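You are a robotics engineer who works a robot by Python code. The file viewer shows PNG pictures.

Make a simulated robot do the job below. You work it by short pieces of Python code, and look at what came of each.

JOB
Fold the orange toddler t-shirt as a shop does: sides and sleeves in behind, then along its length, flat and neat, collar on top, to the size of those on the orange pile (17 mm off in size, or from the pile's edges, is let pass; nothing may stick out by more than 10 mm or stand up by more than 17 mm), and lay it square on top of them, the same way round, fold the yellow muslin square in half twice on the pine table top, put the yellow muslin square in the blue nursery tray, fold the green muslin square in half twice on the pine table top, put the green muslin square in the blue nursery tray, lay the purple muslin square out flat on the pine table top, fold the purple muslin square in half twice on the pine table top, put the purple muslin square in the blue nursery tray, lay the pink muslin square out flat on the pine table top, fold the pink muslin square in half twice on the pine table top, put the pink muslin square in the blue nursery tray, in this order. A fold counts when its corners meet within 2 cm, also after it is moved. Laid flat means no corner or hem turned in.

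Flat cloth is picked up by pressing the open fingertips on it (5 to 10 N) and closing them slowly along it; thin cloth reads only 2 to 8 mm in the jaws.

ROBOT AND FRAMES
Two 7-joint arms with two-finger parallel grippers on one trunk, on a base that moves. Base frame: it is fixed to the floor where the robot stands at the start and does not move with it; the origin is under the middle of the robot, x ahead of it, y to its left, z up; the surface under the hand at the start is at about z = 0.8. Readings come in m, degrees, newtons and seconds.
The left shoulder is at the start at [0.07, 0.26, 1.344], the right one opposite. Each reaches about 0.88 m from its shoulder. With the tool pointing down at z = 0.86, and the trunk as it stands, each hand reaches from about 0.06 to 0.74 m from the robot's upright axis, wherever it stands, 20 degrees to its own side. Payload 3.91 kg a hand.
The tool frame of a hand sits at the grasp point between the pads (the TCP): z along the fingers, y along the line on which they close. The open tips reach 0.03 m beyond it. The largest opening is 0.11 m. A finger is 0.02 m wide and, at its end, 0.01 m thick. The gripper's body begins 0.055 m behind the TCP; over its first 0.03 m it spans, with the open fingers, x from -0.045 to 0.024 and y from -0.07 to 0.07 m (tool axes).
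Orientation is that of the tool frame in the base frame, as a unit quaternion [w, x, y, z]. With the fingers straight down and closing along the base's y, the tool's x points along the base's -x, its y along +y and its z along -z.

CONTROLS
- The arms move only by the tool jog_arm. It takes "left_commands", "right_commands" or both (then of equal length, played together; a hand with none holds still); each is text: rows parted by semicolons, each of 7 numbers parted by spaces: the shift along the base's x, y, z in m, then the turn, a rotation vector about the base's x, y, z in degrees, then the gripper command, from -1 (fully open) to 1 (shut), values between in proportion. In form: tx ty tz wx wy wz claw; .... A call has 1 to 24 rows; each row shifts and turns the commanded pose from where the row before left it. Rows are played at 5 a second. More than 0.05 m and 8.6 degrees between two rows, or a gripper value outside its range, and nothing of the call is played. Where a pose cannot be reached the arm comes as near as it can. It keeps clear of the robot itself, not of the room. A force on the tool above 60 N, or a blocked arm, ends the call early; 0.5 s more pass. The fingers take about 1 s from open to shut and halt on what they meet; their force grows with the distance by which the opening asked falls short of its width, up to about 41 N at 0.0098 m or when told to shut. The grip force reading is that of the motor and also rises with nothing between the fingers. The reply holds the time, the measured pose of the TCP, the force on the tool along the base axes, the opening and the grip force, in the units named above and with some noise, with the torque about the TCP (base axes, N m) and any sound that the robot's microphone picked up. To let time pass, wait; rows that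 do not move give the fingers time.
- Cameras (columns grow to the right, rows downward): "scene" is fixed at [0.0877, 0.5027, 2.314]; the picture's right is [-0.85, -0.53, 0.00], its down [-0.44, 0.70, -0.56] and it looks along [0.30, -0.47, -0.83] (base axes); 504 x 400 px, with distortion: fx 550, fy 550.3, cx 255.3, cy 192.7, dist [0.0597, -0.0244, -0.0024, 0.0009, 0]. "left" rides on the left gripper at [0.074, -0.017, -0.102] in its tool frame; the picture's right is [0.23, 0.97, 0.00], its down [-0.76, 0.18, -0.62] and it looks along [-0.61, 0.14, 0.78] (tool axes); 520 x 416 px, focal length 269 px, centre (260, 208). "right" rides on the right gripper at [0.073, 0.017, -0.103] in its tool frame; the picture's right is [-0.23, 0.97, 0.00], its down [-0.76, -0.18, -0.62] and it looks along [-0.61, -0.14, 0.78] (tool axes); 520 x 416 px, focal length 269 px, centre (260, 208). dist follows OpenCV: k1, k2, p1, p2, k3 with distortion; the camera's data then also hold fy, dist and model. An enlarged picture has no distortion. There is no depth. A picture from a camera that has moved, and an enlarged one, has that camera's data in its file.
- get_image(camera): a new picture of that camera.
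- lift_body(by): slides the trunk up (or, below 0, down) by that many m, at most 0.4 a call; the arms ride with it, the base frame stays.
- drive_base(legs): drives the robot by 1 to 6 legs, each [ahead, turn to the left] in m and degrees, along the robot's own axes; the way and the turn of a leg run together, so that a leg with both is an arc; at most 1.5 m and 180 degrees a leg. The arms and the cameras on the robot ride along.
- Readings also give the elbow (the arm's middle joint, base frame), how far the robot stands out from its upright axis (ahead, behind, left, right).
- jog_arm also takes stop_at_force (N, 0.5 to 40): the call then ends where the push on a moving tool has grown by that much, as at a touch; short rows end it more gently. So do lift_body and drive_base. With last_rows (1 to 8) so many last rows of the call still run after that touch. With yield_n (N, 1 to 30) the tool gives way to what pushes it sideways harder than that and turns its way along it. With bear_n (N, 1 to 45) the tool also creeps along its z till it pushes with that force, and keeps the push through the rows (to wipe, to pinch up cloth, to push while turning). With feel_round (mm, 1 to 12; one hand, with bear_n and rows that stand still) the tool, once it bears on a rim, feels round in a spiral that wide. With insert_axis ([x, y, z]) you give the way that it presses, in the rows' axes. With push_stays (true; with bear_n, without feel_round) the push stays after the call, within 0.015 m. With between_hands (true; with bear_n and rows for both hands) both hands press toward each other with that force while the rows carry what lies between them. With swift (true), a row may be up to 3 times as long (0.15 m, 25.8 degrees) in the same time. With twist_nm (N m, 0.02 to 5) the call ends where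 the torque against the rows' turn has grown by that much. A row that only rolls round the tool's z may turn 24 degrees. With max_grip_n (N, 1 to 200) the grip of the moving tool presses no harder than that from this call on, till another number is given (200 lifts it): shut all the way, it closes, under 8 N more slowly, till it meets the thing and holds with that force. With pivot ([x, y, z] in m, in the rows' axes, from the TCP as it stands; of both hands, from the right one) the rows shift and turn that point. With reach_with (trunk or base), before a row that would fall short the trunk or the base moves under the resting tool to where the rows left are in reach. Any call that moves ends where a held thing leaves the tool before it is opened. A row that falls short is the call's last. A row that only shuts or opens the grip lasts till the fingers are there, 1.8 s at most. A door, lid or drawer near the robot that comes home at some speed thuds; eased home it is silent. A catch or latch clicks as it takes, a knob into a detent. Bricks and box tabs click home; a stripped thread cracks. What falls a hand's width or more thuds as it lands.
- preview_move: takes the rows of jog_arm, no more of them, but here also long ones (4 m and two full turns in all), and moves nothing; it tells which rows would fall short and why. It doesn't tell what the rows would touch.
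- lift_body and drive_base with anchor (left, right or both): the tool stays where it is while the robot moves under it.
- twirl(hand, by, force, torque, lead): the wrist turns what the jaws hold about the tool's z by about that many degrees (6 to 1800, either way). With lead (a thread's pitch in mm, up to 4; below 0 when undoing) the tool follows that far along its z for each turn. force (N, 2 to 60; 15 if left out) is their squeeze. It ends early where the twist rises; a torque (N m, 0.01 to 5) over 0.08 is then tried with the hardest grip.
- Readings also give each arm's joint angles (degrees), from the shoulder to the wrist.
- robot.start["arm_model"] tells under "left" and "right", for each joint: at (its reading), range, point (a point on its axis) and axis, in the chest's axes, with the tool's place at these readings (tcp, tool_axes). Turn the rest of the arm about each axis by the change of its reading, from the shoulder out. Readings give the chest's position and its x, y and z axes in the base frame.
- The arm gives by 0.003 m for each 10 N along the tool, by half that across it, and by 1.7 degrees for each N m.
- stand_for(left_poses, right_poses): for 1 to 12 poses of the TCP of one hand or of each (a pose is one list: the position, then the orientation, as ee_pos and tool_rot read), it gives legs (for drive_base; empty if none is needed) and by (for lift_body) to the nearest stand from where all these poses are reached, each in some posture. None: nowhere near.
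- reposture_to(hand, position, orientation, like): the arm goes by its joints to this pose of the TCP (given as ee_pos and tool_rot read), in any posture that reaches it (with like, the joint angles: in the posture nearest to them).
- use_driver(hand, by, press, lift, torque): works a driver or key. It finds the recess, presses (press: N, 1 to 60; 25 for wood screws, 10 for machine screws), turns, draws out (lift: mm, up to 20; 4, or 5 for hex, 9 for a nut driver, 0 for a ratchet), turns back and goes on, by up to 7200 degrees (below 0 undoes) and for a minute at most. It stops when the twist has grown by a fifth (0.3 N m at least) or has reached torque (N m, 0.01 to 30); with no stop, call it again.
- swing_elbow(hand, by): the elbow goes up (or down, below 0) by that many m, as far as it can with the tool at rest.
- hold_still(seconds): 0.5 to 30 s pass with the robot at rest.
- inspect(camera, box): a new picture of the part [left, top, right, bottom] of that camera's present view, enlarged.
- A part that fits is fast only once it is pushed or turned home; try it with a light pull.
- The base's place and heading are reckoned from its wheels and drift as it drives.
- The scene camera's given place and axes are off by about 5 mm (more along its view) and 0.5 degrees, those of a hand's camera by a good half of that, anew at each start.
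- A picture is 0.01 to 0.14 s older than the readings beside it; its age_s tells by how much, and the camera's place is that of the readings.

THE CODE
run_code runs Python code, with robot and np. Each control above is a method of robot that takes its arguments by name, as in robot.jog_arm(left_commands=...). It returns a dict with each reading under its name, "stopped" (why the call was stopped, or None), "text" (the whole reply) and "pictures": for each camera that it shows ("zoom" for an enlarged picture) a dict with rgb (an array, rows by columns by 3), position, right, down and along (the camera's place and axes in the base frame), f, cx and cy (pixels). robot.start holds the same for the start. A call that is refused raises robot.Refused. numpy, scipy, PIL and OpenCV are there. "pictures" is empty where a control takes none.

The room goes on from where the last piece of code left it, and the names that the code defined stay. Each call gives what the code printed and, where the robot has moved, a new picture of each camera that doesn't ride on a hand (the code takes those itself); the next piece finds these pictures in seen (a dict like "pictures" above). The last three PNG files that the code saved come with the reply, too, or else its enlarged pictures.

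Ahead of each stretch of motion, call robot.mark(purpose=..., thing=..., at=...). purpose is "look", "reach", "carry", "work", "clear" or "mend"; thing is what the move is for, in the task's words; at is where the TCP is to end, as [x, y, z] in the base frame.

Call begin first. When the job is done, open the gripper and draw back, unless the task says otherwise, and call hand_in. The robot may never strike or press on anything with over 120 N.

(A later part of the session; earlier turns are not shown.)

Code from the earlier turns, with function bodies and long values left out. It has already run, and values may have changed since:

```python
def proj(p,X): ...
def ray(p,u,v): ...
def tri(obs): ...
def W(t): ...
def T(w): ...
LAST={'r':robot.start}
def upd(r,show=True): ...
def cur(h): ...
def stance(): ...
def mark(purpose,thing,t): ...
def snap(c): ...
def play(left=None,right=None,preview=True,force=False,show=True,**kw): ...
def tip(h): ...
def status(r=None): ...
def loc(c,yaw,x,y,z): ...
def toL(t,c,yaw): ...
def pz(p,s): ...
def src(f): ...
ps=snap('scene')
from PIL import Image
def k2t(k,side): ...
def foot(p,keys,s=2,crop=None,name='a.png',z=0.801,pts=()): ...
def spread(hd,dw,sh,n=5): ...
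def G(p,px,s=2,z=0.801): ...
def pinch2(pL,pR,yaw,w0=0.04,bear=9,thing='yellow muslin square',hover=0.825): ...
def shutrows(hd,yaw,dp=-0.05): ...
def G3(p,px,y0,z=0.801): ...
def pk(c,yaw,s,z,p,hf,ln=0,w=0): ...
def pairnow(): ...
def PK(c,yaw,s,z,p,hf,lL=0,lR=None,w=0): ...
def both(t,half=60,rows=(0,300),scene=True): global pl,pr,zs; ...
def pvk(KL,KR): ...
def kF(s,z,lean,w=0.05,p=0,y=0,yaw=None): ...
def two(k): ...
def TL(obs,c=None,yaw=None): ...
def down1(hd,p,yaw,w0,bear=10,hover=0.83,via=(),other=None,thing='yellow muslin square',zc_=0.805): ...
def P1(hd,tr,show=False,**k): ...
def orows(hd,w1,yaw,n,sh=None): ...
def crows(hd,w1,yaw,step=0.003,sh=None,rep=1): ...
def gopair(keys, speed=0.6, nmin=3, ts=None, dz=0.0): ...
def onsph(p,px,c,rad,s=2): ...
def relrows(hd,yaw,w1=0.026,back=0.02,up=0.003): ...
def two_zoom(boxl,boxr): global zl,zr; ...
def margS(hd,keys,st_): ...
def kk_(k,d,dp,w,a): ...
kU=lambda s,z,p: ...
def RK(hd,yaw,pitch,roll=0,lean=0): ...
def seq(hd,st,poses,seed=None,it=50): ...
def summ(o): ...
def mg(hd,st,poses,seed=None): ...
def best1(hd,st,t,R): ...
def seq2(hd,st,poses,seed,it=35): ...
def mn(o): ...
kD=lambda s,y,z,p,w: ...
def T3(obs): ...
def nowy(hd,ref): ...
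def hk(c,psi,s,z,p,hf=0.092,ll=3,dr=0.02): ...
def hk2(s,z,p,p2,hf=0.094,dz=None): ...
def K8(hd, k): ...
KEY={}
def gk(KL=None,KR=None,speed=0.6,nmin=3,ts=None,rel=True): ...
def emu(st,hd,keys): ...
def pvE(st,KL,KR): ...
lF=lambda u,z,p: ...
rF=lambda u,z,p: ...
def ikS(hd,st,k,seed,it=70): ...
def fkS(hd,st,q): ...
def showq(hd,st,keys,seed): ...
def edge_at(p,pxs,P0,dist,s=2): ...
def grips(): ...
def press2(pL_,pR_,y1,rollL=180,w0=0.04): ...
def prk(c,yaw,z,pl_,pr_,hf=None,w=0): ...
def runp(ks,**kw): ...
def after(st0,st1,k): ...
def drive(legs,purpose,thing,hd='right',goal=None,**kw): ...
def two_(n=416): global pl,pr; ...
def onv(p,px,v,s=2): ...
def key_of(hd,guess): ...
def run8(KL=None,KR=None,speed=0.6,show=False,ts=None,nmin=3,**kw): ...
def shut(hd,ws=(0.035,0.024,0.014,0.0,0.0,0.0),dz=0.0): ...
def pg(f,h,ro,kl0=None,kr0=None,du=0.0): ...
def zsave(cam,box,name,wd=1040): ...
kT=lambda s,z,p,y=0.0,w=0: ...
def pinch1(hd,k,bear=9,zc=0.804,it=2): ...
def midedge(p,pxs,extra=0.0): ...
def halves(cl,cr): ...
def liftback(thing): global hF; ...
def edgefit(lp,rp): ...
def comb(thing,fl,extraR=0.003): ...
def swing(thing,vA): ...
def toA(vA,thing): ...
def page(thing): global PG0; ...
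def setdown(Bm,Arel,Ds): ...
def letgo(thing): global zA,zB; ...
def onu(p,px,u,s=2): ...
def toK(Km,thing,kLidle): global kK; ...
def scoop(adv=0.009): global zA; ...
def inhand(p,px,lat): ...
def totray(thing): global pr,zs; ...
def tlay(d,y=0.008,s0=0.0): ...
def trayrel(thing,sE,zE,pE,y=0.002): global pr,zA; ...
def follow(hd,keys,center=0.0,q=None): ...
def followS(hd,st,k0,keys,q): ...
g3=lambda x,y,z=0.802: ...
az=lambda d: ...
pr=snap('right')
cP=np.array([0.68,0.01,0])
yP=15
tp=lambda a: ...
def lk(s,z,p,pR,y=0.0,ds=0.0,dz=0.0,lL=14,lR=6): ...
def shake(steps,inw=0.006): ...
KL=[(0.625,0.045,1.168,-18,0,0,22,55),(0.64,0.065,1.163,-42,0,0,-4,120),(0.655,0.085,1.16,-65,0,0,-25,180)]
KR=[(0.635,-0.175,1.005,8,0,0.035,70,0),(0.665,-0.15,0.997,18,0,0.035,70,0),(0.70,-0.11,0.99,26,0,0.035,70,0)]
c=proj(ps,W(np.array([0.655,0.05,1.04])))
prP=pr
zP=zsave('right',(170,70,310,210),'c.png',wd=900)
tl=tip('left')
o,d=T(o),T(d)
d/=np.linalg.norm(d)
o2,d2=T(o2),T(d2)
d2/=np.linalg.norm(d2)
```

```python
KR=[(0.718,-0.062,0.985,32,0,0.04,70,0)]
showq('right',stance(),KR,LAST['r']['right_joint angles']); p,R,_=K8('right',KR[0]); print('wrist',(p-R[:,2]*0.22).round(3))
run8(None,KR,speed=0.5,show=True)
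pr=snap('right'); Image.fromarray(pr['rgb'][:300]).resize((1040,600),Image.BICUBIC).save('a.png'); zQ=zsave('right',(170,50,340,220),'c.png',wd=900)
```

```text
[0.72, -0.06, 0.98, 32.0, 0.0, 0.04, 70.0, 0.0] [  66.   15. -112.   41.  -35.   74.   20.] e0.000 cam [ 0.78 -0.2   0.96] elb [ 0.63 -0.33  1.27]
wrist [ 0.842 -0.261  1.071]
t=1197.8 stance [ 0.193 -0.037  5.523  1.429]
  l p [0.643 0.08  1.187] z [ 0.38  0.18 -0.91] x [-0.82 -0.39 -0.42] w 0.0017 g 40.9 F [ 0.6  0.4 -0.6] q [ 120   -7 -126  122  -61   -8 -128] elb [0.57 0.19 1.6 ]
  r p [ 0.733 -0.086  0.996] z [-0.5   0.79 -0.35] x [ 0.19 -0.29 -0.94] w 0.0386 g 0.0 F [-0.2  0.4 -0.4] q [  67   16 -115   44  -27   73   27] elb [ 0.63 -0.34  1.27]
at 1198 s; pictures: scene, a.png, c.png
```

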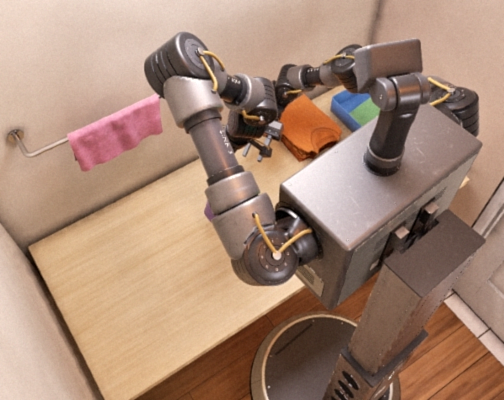

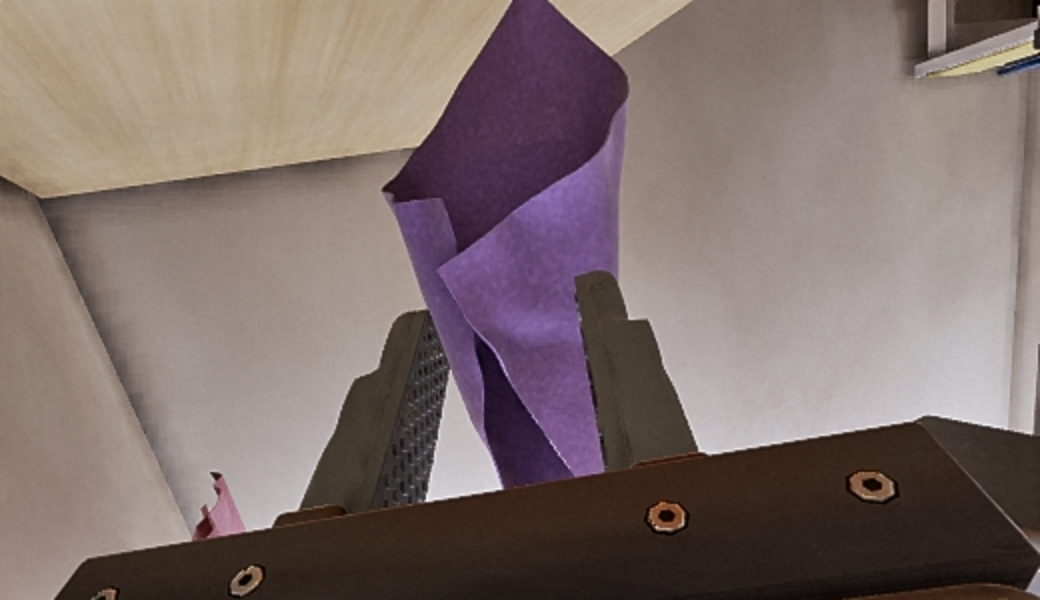

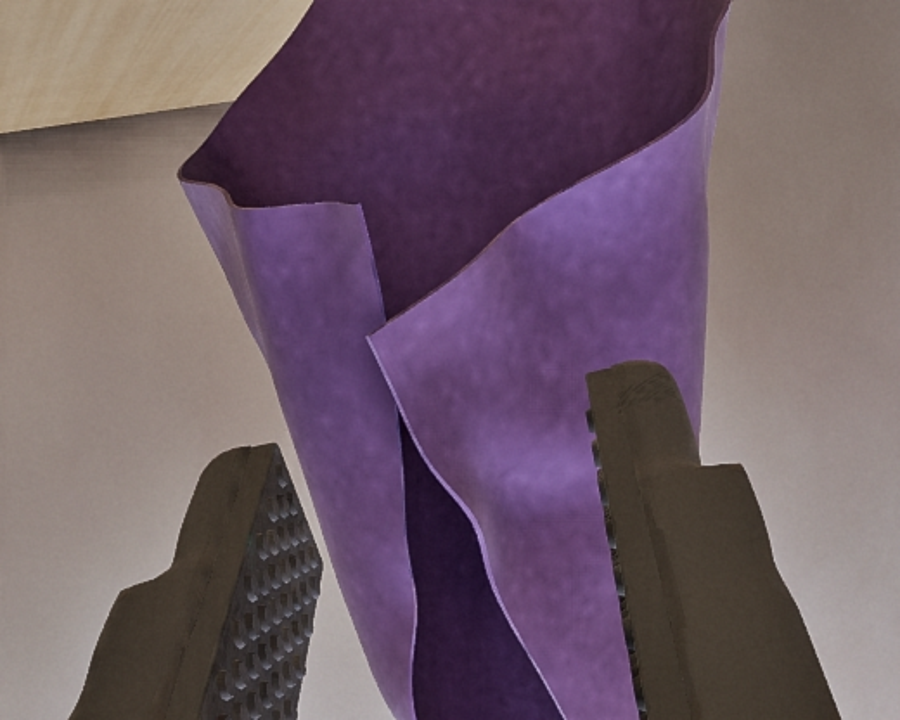

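```python
sP=900/zP['rgb'].shape[1]; sQ=900/zQ['rgb'].shape[1]
def edge3(pa,sa,poly_a,pb,sb,pxb):
    # best match of pixel pxb in pb with a polyline in pa
    P=np.array(poly_a,float); best=None
    for i in range(len(P)-1):
        for f in np.linspace(0,1,30):
            X,e=tri([(pa,*pz(P[i]*(1-f)+P[i+1]*f,sa)),(pb,*pz(pxb,sb))]); e=float(np.sum(e))
            if best is None or e<best[0]: best=(e,T(X))
    return best[1].round(3),round(best[0],4)
print('P1',T3([(zP,(315,288),sP),(zQ,(368,337),sQ)]))
print('C3',T3([(zP,(324,150),sP),(zQ,(360,204),sQ)]))
print('bulge',T3([(zP,(150,122),sP),(zQ,(178,176),sQ)]))
print('kink lowhem',T3([(zP,(492,155),sP),(zQ,(519,217),sQ)]))
print('kink hem2',T3([(zP,(447,487),sP),(zQ,(477,525),sQ)]))
print('bend',T3([(zP,(680,38),sP),(zQ,(700,108),sQ)]))
print(T(prP['position']),T(pr['position']))
```

```text
P1 (array([0.687, 0.032, 0.966]), array([0.001, 0.001]))
C3 (array([0.673, 0.053, 0.939]), array([0., 0.]))
bulge (array([0.701, 0.089, 0.922]), array([0., 0.]))
kink lowhem (array([0.642, 0.039, 0.948]), array([0.001, 0.001]))
kink hem2 (array([0.669, 0.036, 1.011]), array([0.001, 0.001]))
bend (array([0.607, 0.016, 0.936]), array([0., 0.]))
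[ 0.747 -0.251  0.969] [ 0.78  -0.197  0.966]
at 1198 s; pictures: none, as the robot has not moved
```

```python
KL=[(0.675,0.06,1.168,-100,0,0,-25,180)]
follow('left',KL)
run8(KL,None,speed=0.6,show=True); print(grips())
pr=snap('right'); Image.fromarray(pr['rgb'][:300]).resize((1040,600),Image.BICUBIC).save('a.png'); zP=zsave('right',(170,50,340,220),'c.png',wd=900); c=proj(ps,W(np.array([0.675,0.02,1.02]))); zs=zsave('scene',(c[0]-45,c[1]-36,c[0]+45,c[1]+36),'b.png')
```

```text
0 [0.645 0.078 1.188] [ 120.   -7. -126.  122.  -61.   -9. -130.] elb [0.574 0.191 1.601] e0.000
4 [0.656 0.068 1.192] [ 120.   -2. -126.  123.  -55.  -15. -155.] elb [0.576 0.226 1.601] e0.000
7 [0.663 0.062 1.195] [ 119.    2. -126.  123.  -50.  -17. -171.] elb [0.576 0.251 1.598] e0.000
t=1203.0 stance [ 0.193 -0.036  5.525  1.429]
  l p [0.663 0.062 1.195] z [ 0.42 -0.07 -0.91] x [-0.89  0.16 -0.42] w 0.0017 g 40.9 F [ 0.7  0.6 -0.4] q [ 119    2 -125  123  -52  -17 -171] elb [0.58 0.25 1.6 ]
  r p [ 0.733 -0.086  0.995] z [-0.5   0.79 -0.35] x [ 0.19 -0.29 -0.94] w 0.0386 g 0.0 F [-0.4  0.4 -0.3] q [  67   16 -115   44  -27   73   27] elb [ 0.63 -0.34  1.27]
{'left': (0.0017, 40.9), 'right': (0.0386, 0.0)}
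at 1203 s; pictures: scene, a.png, c.png, b.png
```

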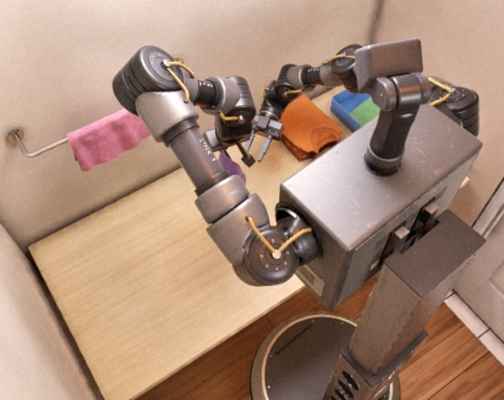

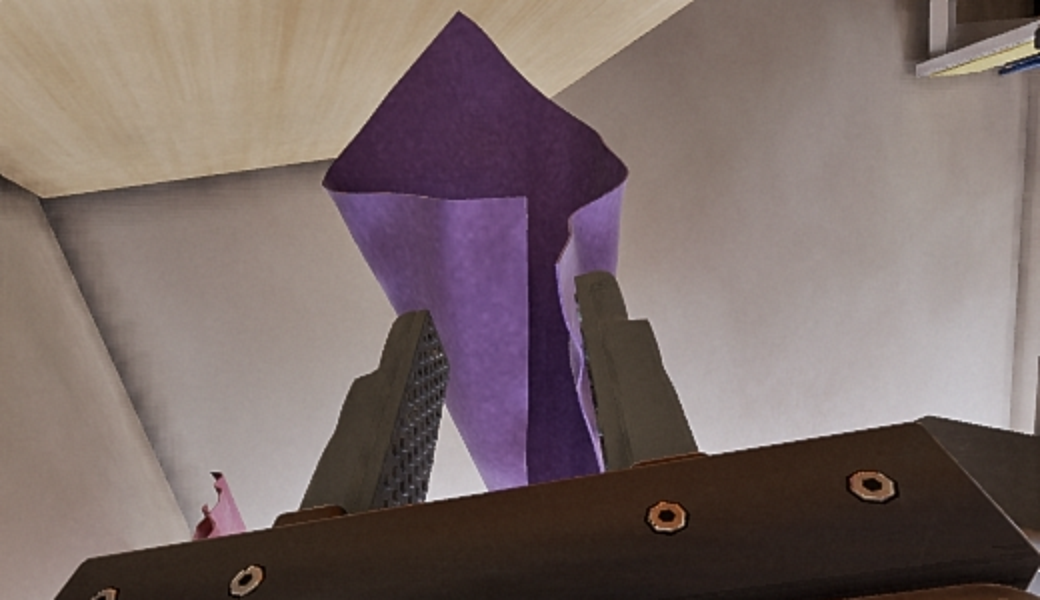

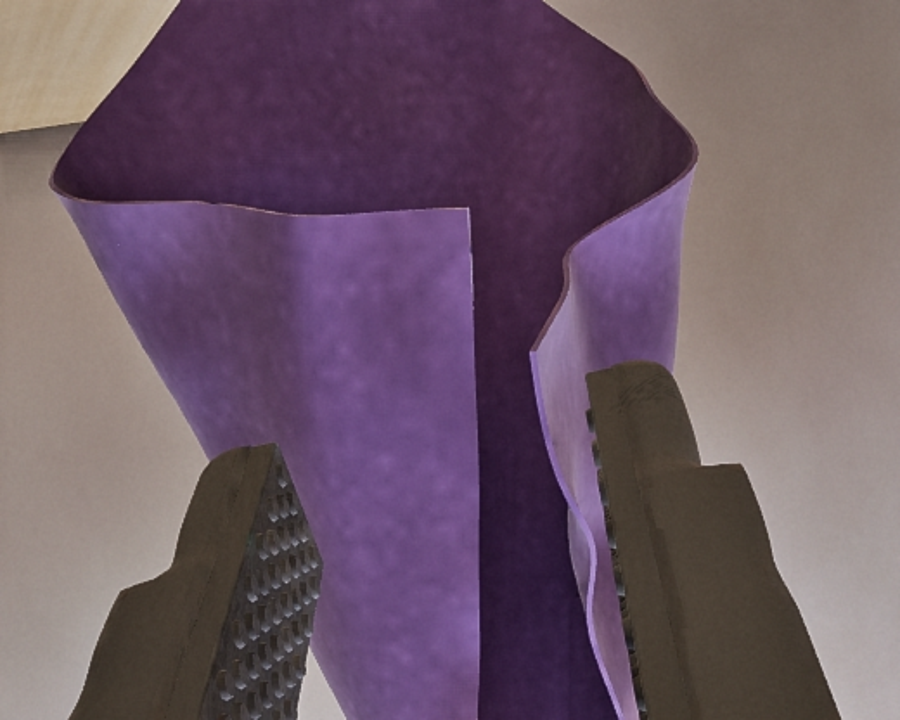

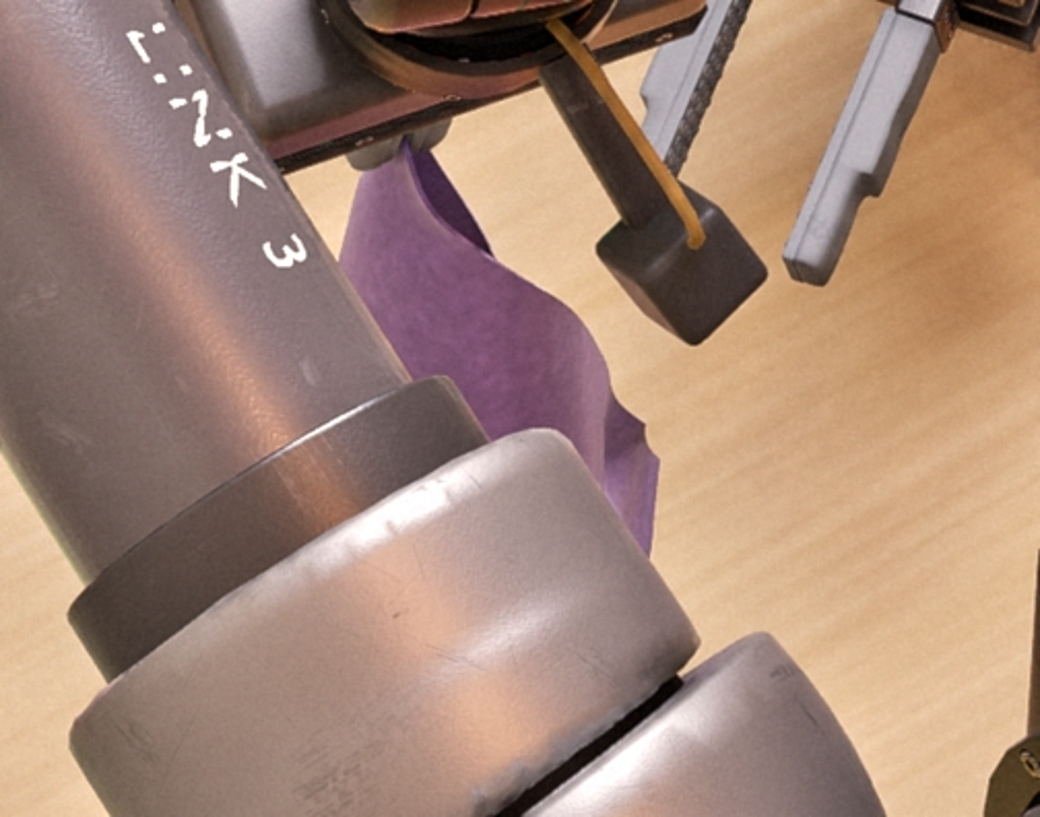

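```python
s_=1040/zs['rgb'].shape[1]; t=tip('right'); R=cur('right')[1]
for px in [(660,460),(646,424),(610,398),(650,550)]:
    X,e=T3([(zP,(532,352),sQ),(zs,px,s_)]); print(px,X,e,(R.T@(X-t)).round(3),np.linalg.norm(X-tip('left')).round(3))
for px in [(660,460),(650,550)]:
    X,e=T3([(zP,(566,262),sQ),(zs,px,s_)]); print('kink',px,X,e,(R.T@(X-t)).round(3))
X,e=T3([(zP,(592,545),sQ),(zs,(607,375),s_)]); print('hem2',X,e,(R.T@(X-t)).round(3))
print('scene check: right near tip',proj(zs,W(t+R@np.array([0,0.024,0])))*s_,proj(zs,W(t+R@np.array([0,-0.024,0])))*s_,'left tips',proj(zs,W(tip('left')))*s_)
o,d=ray(zP,*pz((469,208),sQ)); o,d=T(o),T(d); d/=np.linalg.norm(d)
for L_ in (0.24,0.26,0.28): X=o+d*L_; print('C3',X.round(3),(R.T@(X-t)).round(3),np.linalg.norm(X-tip('left')).round(3))
```

```text
(660, 460) [ 0.675 -0.018  0.974] [0.003 0.003] [-0.011  0.014  0.06 ] 0.208
(646, 424) [ 0.682 -0.022  0.975] [0.002 0.002] [-0.01   0.01   0.053] 0.209
(610, 398) [ 0.687 -0.02   0.977] [0.007 0.007] [-0.011  0.005  0.051] 0.207
(650, 550) [0.658 0.002 0.974] [0.008 0.008] [-0.02   0.018  0.085] 0.203
kink (660, 460) [ 0.676 -0.025  0.963] [0.004 0.004] [0.002 0.017 0.059]
kink (650, 550) [ 0.658 -0.005  0.961] [0.001 0.001] [-0.006  0.021  0.083]
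hem2 [ 0.672 -0.008  1.015] [0.005 0.005] [-0.053  0.01   0.055]
scene check: right near tip [778.82  274.788] [615.063 216.975] left tips [360.11  122.953]
C3 [0.667 0.014 0.947] [0.003 0.003 0.099] 0.225
C3 [0.658 0.031 0.946] [-0.002  0.002  0.118] 0.224
C3 [0.648 0.049 0.944] [-0.008  0.001  0.137] 0.225
at 1203 s; pictures: none, as the robot has not moved
```

```python
X,e=T3([(zP,(532,352),sQ),(zs,(660-32,460-4),s_)]); print(X,e,(R.T@(X-t)).round(3))
X2,e=T3([(zP,(566,262),sQ),(zs,(650-32,550-4),s_)]); print(X2,e,(R.T@(X2-t)).round(3))
q=X+R@np.array([-0.007,0.002,0.020]); kg=(*q,32,0,0.034,70,0); print(np.round(kg,3))
kpre=(*(q-R[:,2]*0.04),32,0,0.036,70,0)
print(pvE(stance(),None,[kpre,kg]))
mark('reach','purple muslin square',K8('right',kg)[0])
run8(None,[kpre,kg],speed=0.45,show=True)
pr=snap('right'); zQ=zsave('right',(170,50,340,220),'c.png',wd=900); zs2=zsave('scene',(c[0]-45,c[1]-36,c[0]+45,c[1]+36),'b.png')
```

```text
[ 0.676 -0.012  0.976] [0.001 0.001] [-0.014  0.01   0.064]
[ 0.66  -0.     0.962] [0.003 0.003] [-0.008  0.017  0.086]
[ 0.663  0.004  0.975 32.     0.     0.034 70.     0.   ]
every row is in reach
t=1204.8 stance [ 0.193 -0.036  5.525  1.429]
  l p [0.663 0.062 1.195] z [ 0.42 -0.07 -0.91] x [-0.89  0.16 -0.42] w 0.0017 g 41.1 F [ 0.8  0.7 -0.4] q [ 119    2 -125  123  -52  -17 -171] elb [0.58 0.25 1.6 ]
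  r p [ 0.677 -0.019  0.986] z [-0.5   0.8  -0.34] x [ 0.18 -0.29 -0.94] w 0.0355 g 0.1 F [-0.5  0.3 -0.3] q [  63   17 -107   58  -28   57   29] elb [ 0.62 -0.34  1.25]
at 1205 s; pictures: scene, c.png, b.png
```

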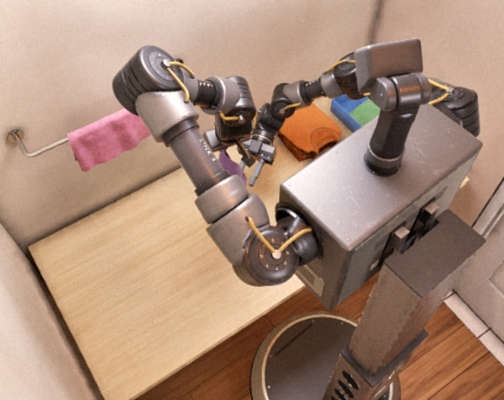

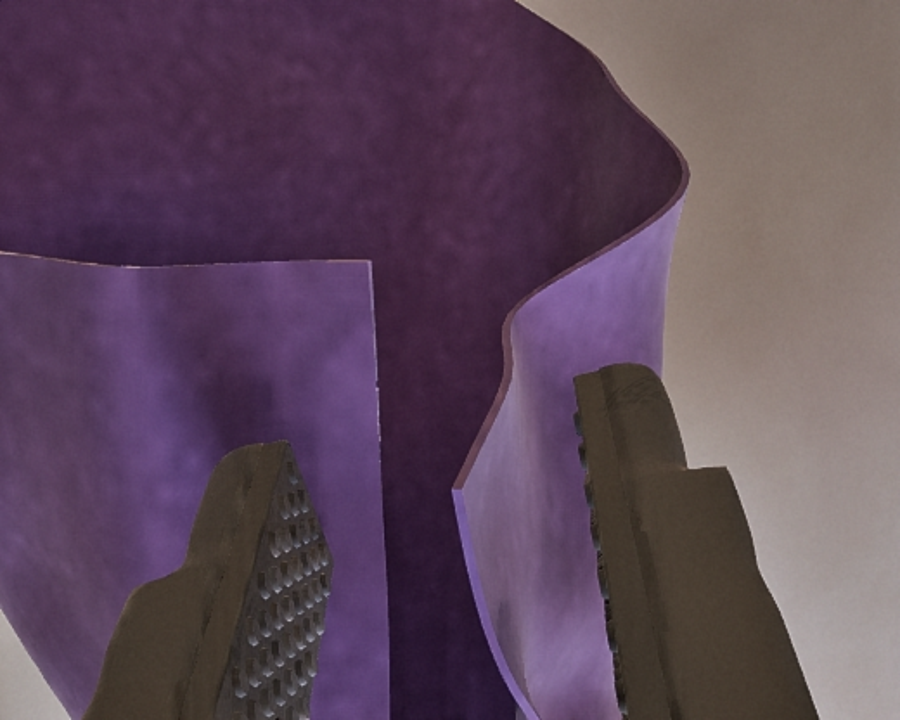

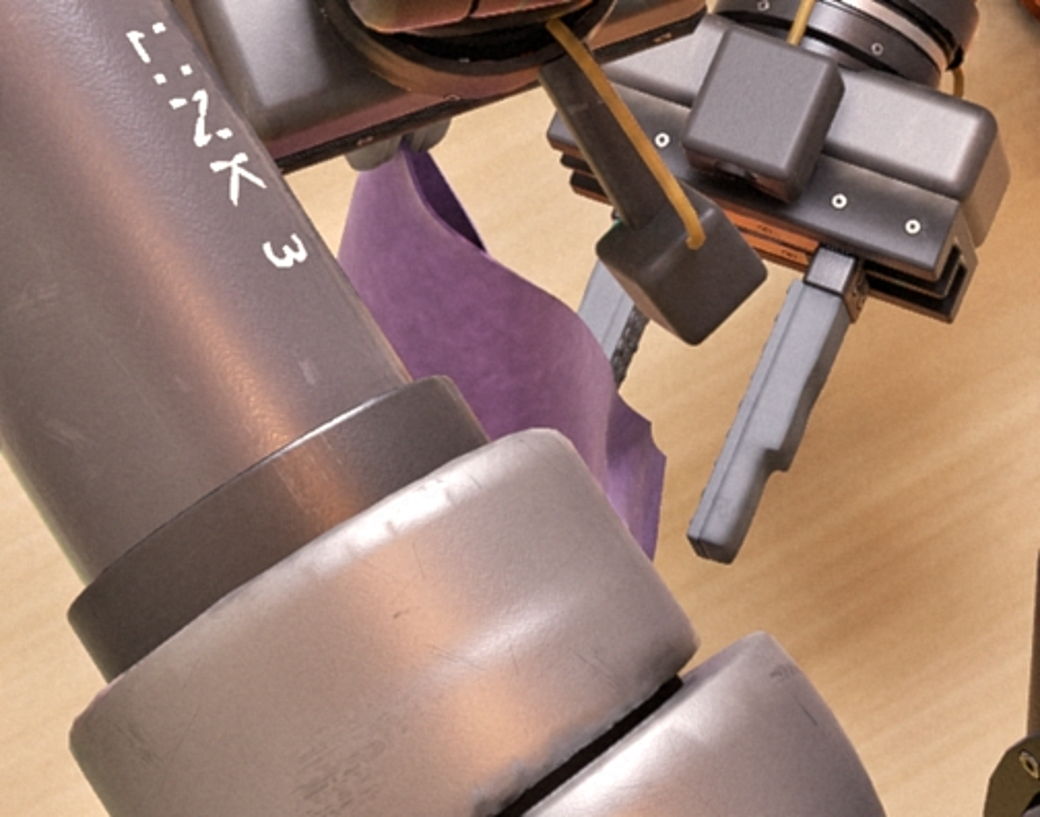

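```python
t=tip('right'); R=cur('right')[1]
for n_,a_,b__ in (('P1',(532,352),(456,490)),('kink',(566,262),(506,325)),('C3',(469,208),(371,261))):
    X,e=T3([(zP,a_,sQ),(zQ,b__,sQ)]); print(n_,X,e,(R.T@(X-t)).round(4))
for px in [(666,457),(651,423)]:
  for off in ((0,0),(32,4)):
    X,e=T3([(zQ,(456,490),sQ),(zs2,(px[0]-off[0],px[1]-off[1]),s_)]); print(px,off,X,e,(R.T@(X-t)).round(4))
print(proj(zs2,W(t+R@np.array([0,0.0225,0])))*s_)
```

```text
P1 [0.662 0.008 0.977] [0.001 0.001] [-0.003 -0.001  0.002]
kink [0.627 0.046 0.96 ] [0. 0.] [-0.004  0.008  0.055]
C3 [0.646 0.052 0.945] [0.001 0.001] [ 0.012 -0.012  0.056]
(666, 457) (0, 0) [ 0.673 -0.021  0.973] [0.001 0.001] [ 0.012  0.004 -0.025]
(666, 457) (32, 4) [ 0.674 -0.014  0.976] [0.003 0.003] [ 0.008  0.    -0.021]
(651, 423) (0, 0) [ 0.679 -0.024  0.974] [0.004 0.004] [ 0.013  0.001 -0.031]
(651, 423) (32, 4) [ 0.68  -0.018  0.977] [0.007 0.007] [ 0.009 -0.003 -0.027]
[683.674 552.45 ]
at 1205 s; pictures: none, as the robot has not moved
```

```python
shut('right',ws=(0.024,0.014,0.0,0.0,0.0))
zQ=zsave('right',(170,50,340,220),'c.png',wd=900); print(np.linalg.norm(tip('left')-tip('right')))
def lk(s,z,p,y=0.0,hf=0.096,lL=8,lR=8):
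    return (*loc(cP,yP,s,hf+y,z),yP,p,0,lL,180),(*loc(cP,yP,s,-hf+y,z),yP,p,0,lR,0)
h1=lk(0.06,1.085,10)
KL=[(0.68,0.085,1.145,-62,2,0,-17,180),(0.695,0.108,1.115,-22,6,0,-4,180),h1[0]]; KR=[(0.69,-0.035,1.003,28,2,0,53,0),(0.73,-0.06,1.042,21,6,0,30,0),h1[1]]
L,R_=gk([KEY['left']]+KL,[KEY['right']]+KR,speed=0.7); D=[round(float(np.linalg.norm(tp(a)-tp(b))),3) for a,b in zip(L,R_)]; print(D); print(pvE(stance(),KL,KR))
```

```text
{'left': (0.0017, 41.2), 'right': (0.0019, 40.8)} [-0.6  0.4 -0.2]
0.20098891099229366
[0.2, 0.199, 0.197, 0.195, 0.194, 0.192, 0.19, 0.189, 0.187, 0.186, 0.185, 0.185, 0.185, 0.185, 0.186, 0.186, 0.187, 0.187, 0.187, 0.187, 0.188, 0.189, 0.19, 0.191, 0.191, 0.192, 0.192]
every row is in reach
at 1208 s; pictures: scene, c.png
```

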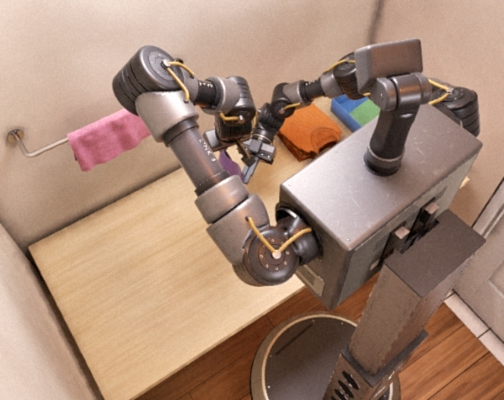

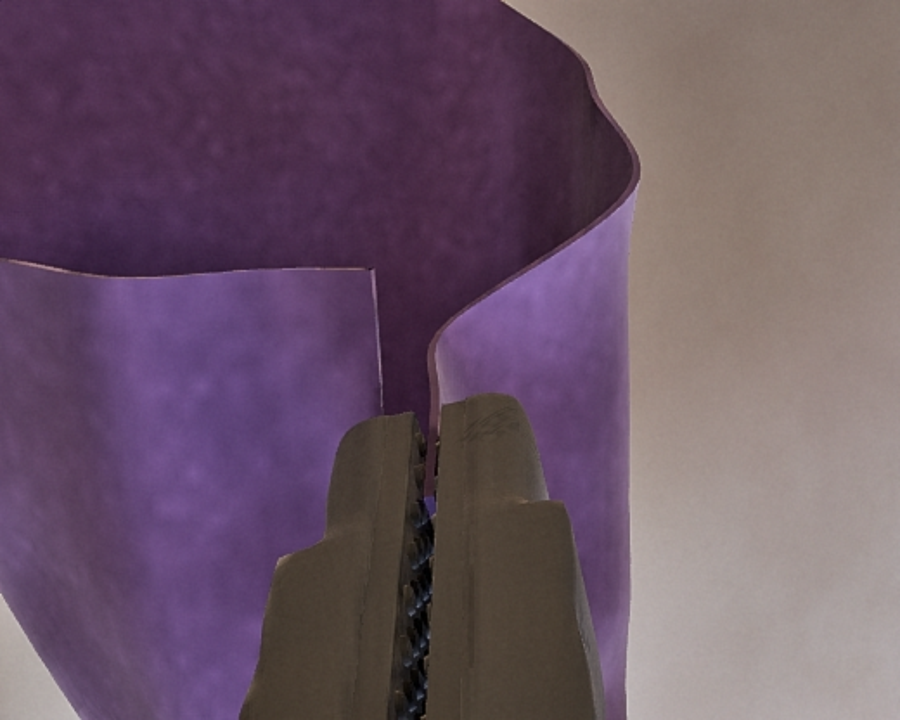

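```python
mark('work','purple muslin square',K8('right',h1[1])[0])
run8(KL,KR,speed=0.7,show=True); print(grips())
two_(416); c=proj(ps,W(np.array([0.74,0.03,0.98]))); zs=zsave('scene',(c[0]-60,c[1]-48,c[0]+60,c[1]+48),'b.png')
```

```text
t=1215.1 stance [ 0.193 -0.037  5.525  1.428]
  l p [0.707 0.121 1.114] z [ 0.2  -0.08 -0.98] x [ 0.23 -0.96  0.13] w 0.0017 g 40.8 F [ 0.9  0.5 -0.5] q [ 102   16 -121  105  -54   -7  -84] elb [0.6  0.34 1.49]
  r p [ 0.759 -0.072  1.114] z [ 0.13  0.18 -0.98] x [ 0.28 -0.95 -0.13] w 0.0019 g 40.8 F [-0.1  0.1 -0.3] q [  94   17 -110   94  -60   -3   67] elb [ 0.66 -0.33  1.45]
{'left': (0.0017, 40.8), 'right': (0.0019, 40.8)}
at 1216 s; pictures: scene, a.png, c.png, b.png
```

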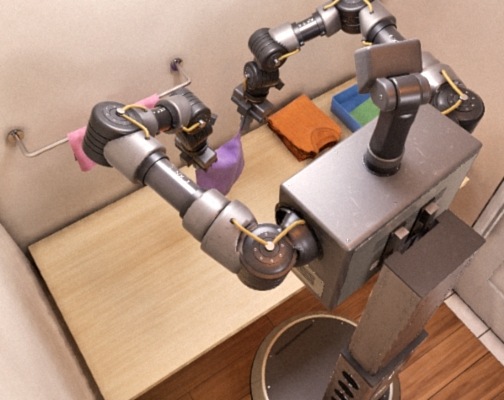

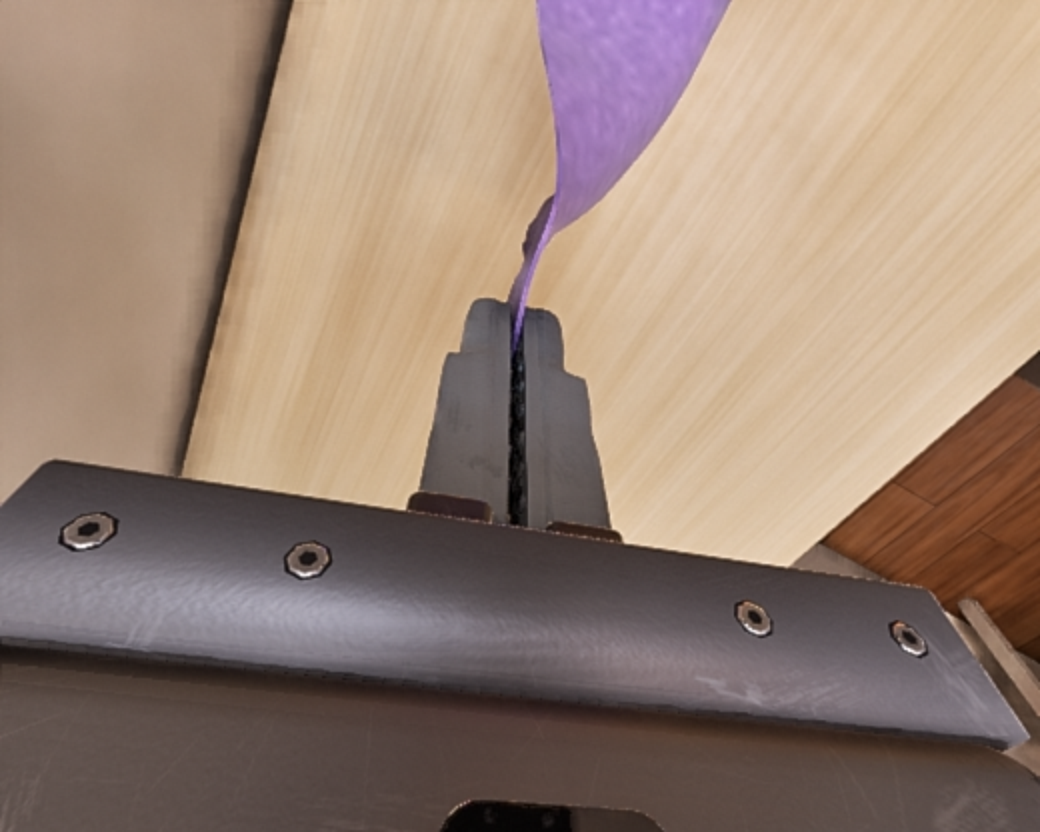

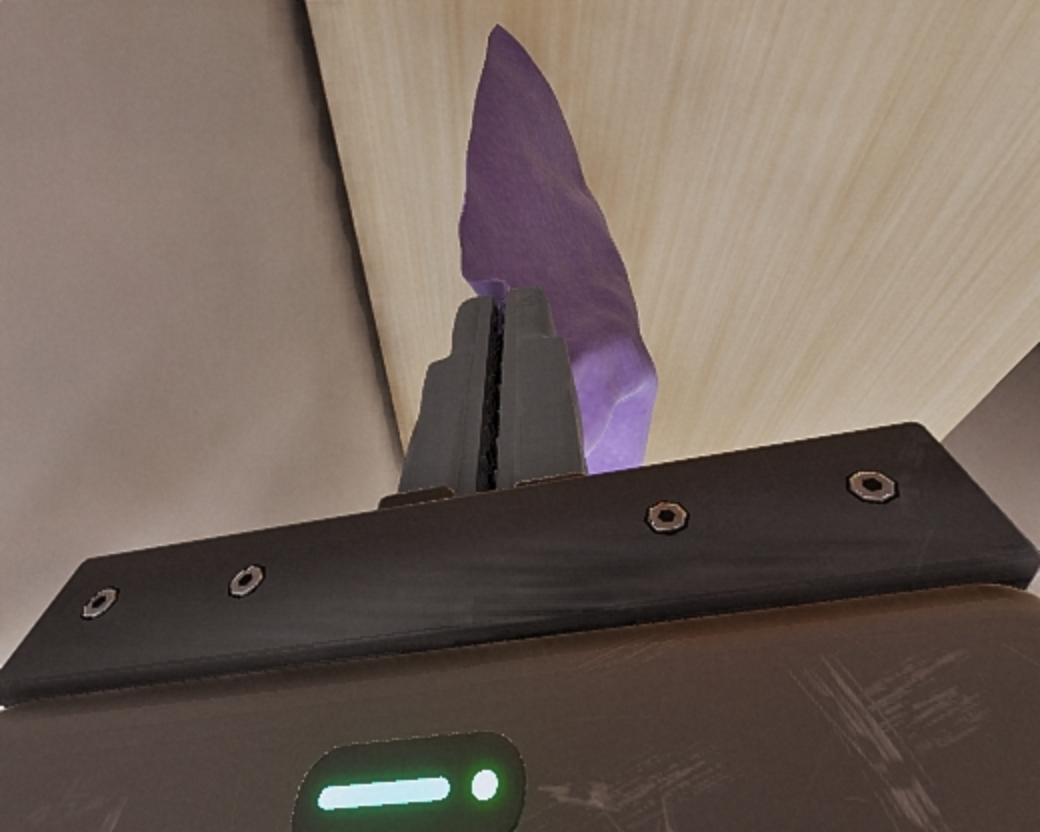

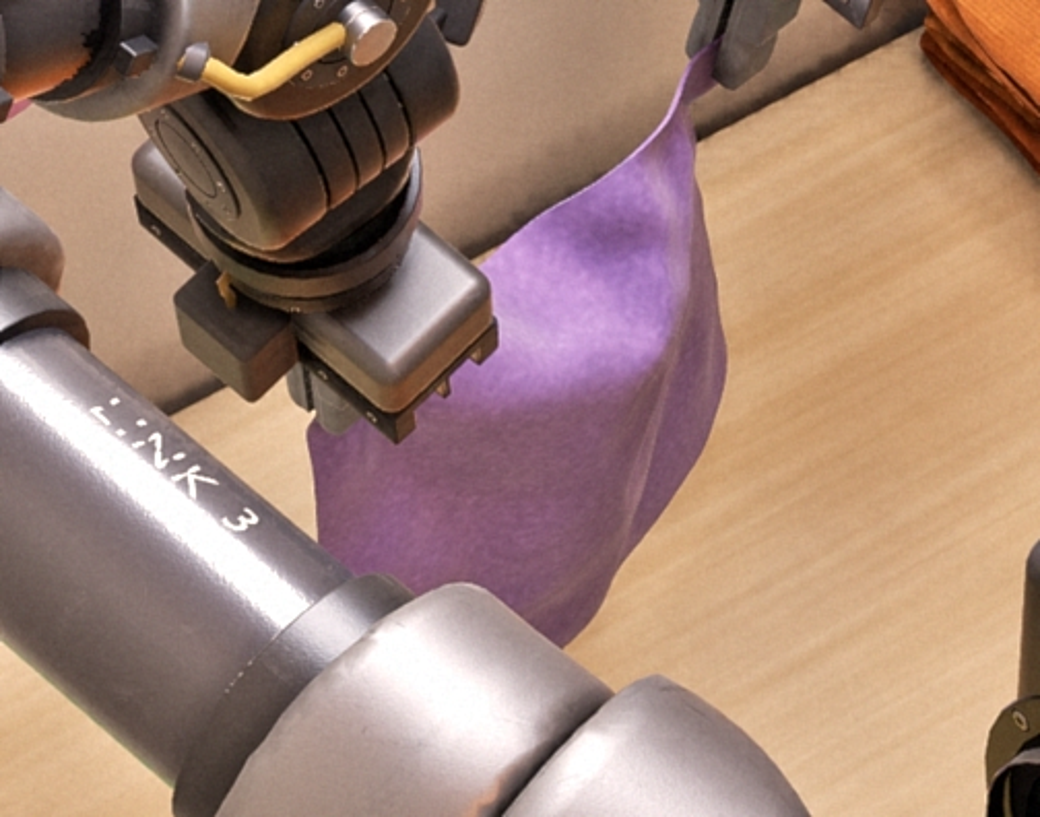

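```python
LAY=[lk(0.115,1.055,15,hf=0.099),lk(0.135,1.015,19,hf=0.1),lk(0.112,0.982,22,hf=0.1),lk(0.065,0.94,24,hf=0.1,lL=6,lR=6),lk(0.005,0.883,28,hf=0.1,lL=5,lR=5),lk(-0.056,0.834,33,hf=0.1,lL=3,lR=3),lk(-0.09,0.811,37,hf=0.1,lL=2,lR=2)]
print(pvE(stance(),[k[0] for k in LAY],[k[1] for k in LAY]))
mark('work','purple muslin square',K8('right',LAY[-1][1])[0])
runp(LAY,speed=0.42,show=True); print(grips())
two_(416); c=proj(ps,W(np.array([0.68,0.01,0.8]))); zs=zsave('scene',(c[0]-70,c[1]-56,c[0]+70,c[1]+56),'b.png')
```

```text
every row is in reach
t=1222.4 stance [ 0.193 -0.036  5.525  1.43 ]
  l p [0.55  0.08  0.835] z [ 0.59  0.12 -0.79] x [ 0.24 -0.97  0.03] w 0.0017 g 40.9 F [ 0.9  0.7 -0.2] q [  51    2 -126   89  -58  -76  -80] elb [0.52 0.25 1.18]
  r p [ 0.602 -0.116  0.835] z [ 0.57  0.19 -0.8 ] x [ 0.28 -0.96 -0.03] w 0.0019 g 41.3 F [-0.  -0.2 -0.1] q [  53   20 -134   96   14  -64   20] elb [ 0.57 -0.37  1.19]
{'left': (0.0017, 40.9), 'right': (0.0019, 41.3)}
at 1222 s; pictures: scene, a.png, c.png, b.png
```

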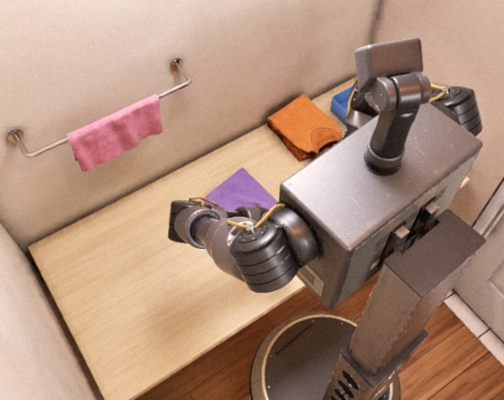

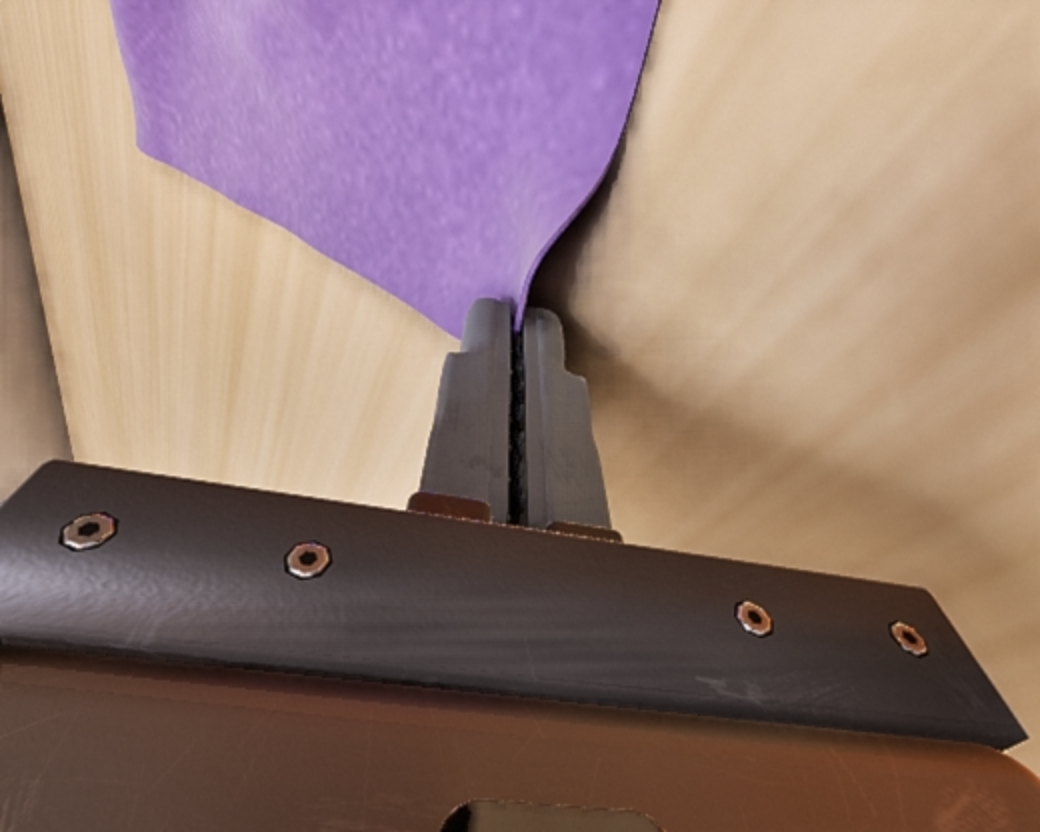

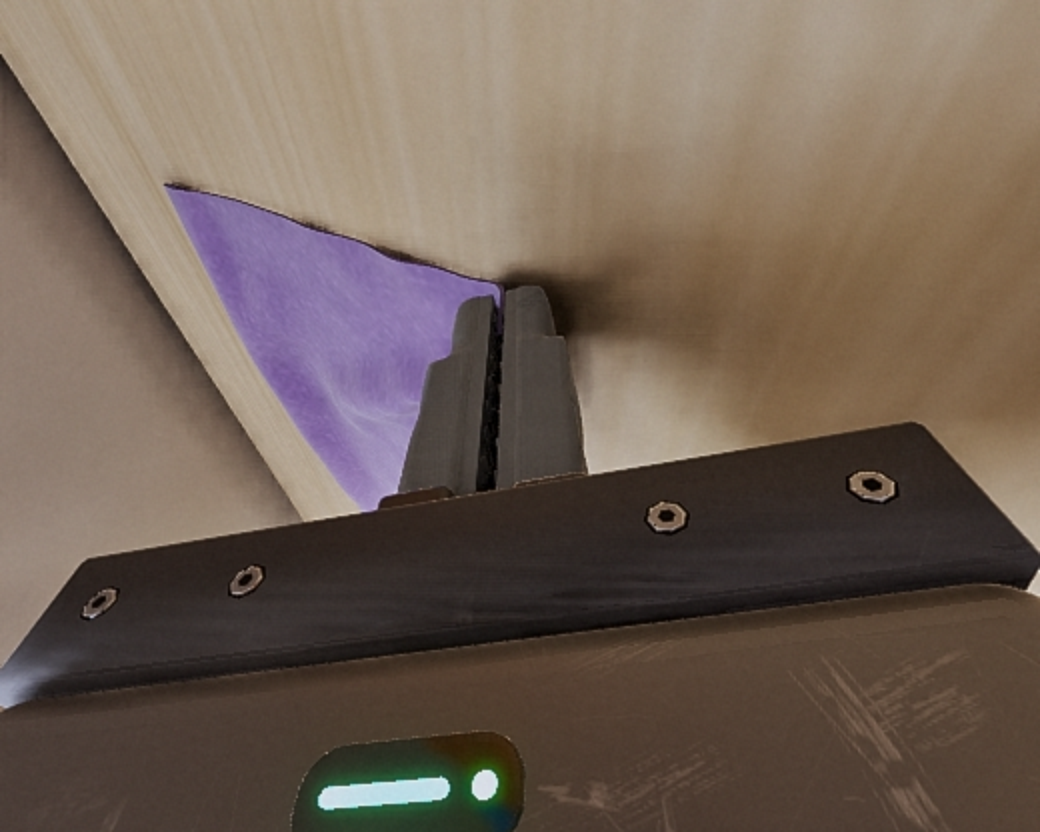

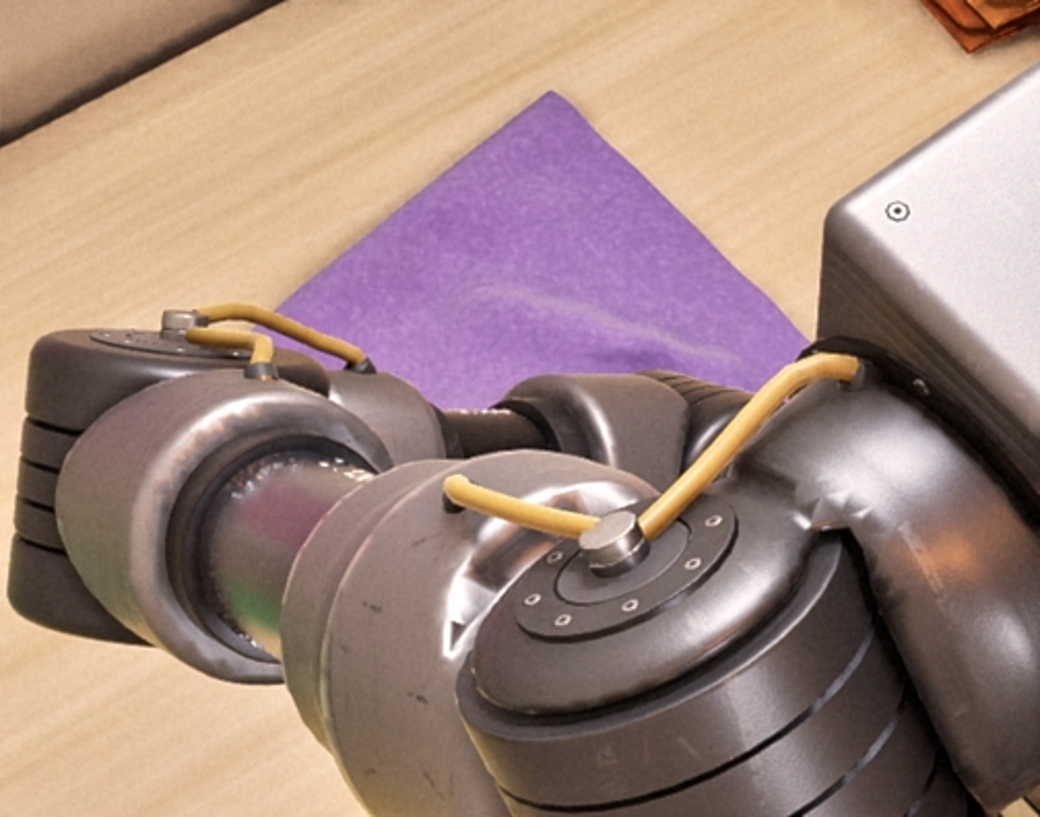

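```python
mark('clear','purple muslin square',np.array([0.66,0.11,0.915]))
play(relrows('left',yP,w1=0.024,back=0.016,up=0.004),relrows('right',yP,w1=0.024,back=0.016,up=0.004),show=False)
for h_ in KEY: KEY[h_]=(*tip(h_),yP,37,0.024,2,KEY[h_][7])
def hv(s,z,p,w,hf=0.1): return (*loc(cP,yP,s,hf,z),yP,p,w,0,180),(*loc(cP,yP,s,-hf,z),yP,p,w,0,0)
s0_=toL(tip('left'),cP,yP)[0]; print(s0_)
runp([hv(s0_-0.004,0.845,32,0.03),hv(-0.06,0.88,16,0.04),hv(0.003,0.89,0,0.04)],speed=0.55,show=True)
r=upd(robot.lift_body(by=-0.16,anchor='both'),show=False); status(r); print(r.get('stopped'))
two_(416); zs=zsave('scene',(c[0]-70,c[1]-56,c[0]+70,c[1]+56),'b.png')
```

```text
-0.0814
t=1226.6 stance [ 0.193 -0.037  5.525  1.429]
  l p [0.657 0.108 0.921] z [-0. -0. -1.] x [ 0.25 -0.97  0.  ] w 0.0395 g 0.1 F [ 0.8  0.2 -0.4] q [  68   11 -106   80  -67  -17 -103] elb [0.58 0.31 1.28]
  r p [ 0.709 -0.086  0.92 ] z [ 0.01  0.01 -1.  ] x [ 0.25 -0.97 -0.  ] w 0.0399 g 0.0 F [-0.4  0.1  0.3] q [ 58  11 -81  68 -78 -30  42] elb [ 0.61 -0.3   1.23]
t=1229.5 stance [ 0.193 -0.036  5.525  1.271]
  l p [0.657 0.108 0.922] z [-0. -0. -1.] x [ 0.25 -0.97  0.  ] w 0.0395 g 0.0 F [ 0.8  0.4 -0.4] q [ 83  15 -97 100 -83  -8 -86] elb [0.6  0.33 1.22]
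  r p [ 0.709 -0.086  0.92 ] z [ 0.  0. -1.] x [ 0.25 -0.97 -0.  ] w 0.0399 g 0.0 F [-0.1 -0.1  0.1] q [ 82  14 -94  91 -84  -8  68] elb [ 0.66 -0.31  1.22]
None
at 1229 s; pictures: scene, a.png, c.png, b.png
```

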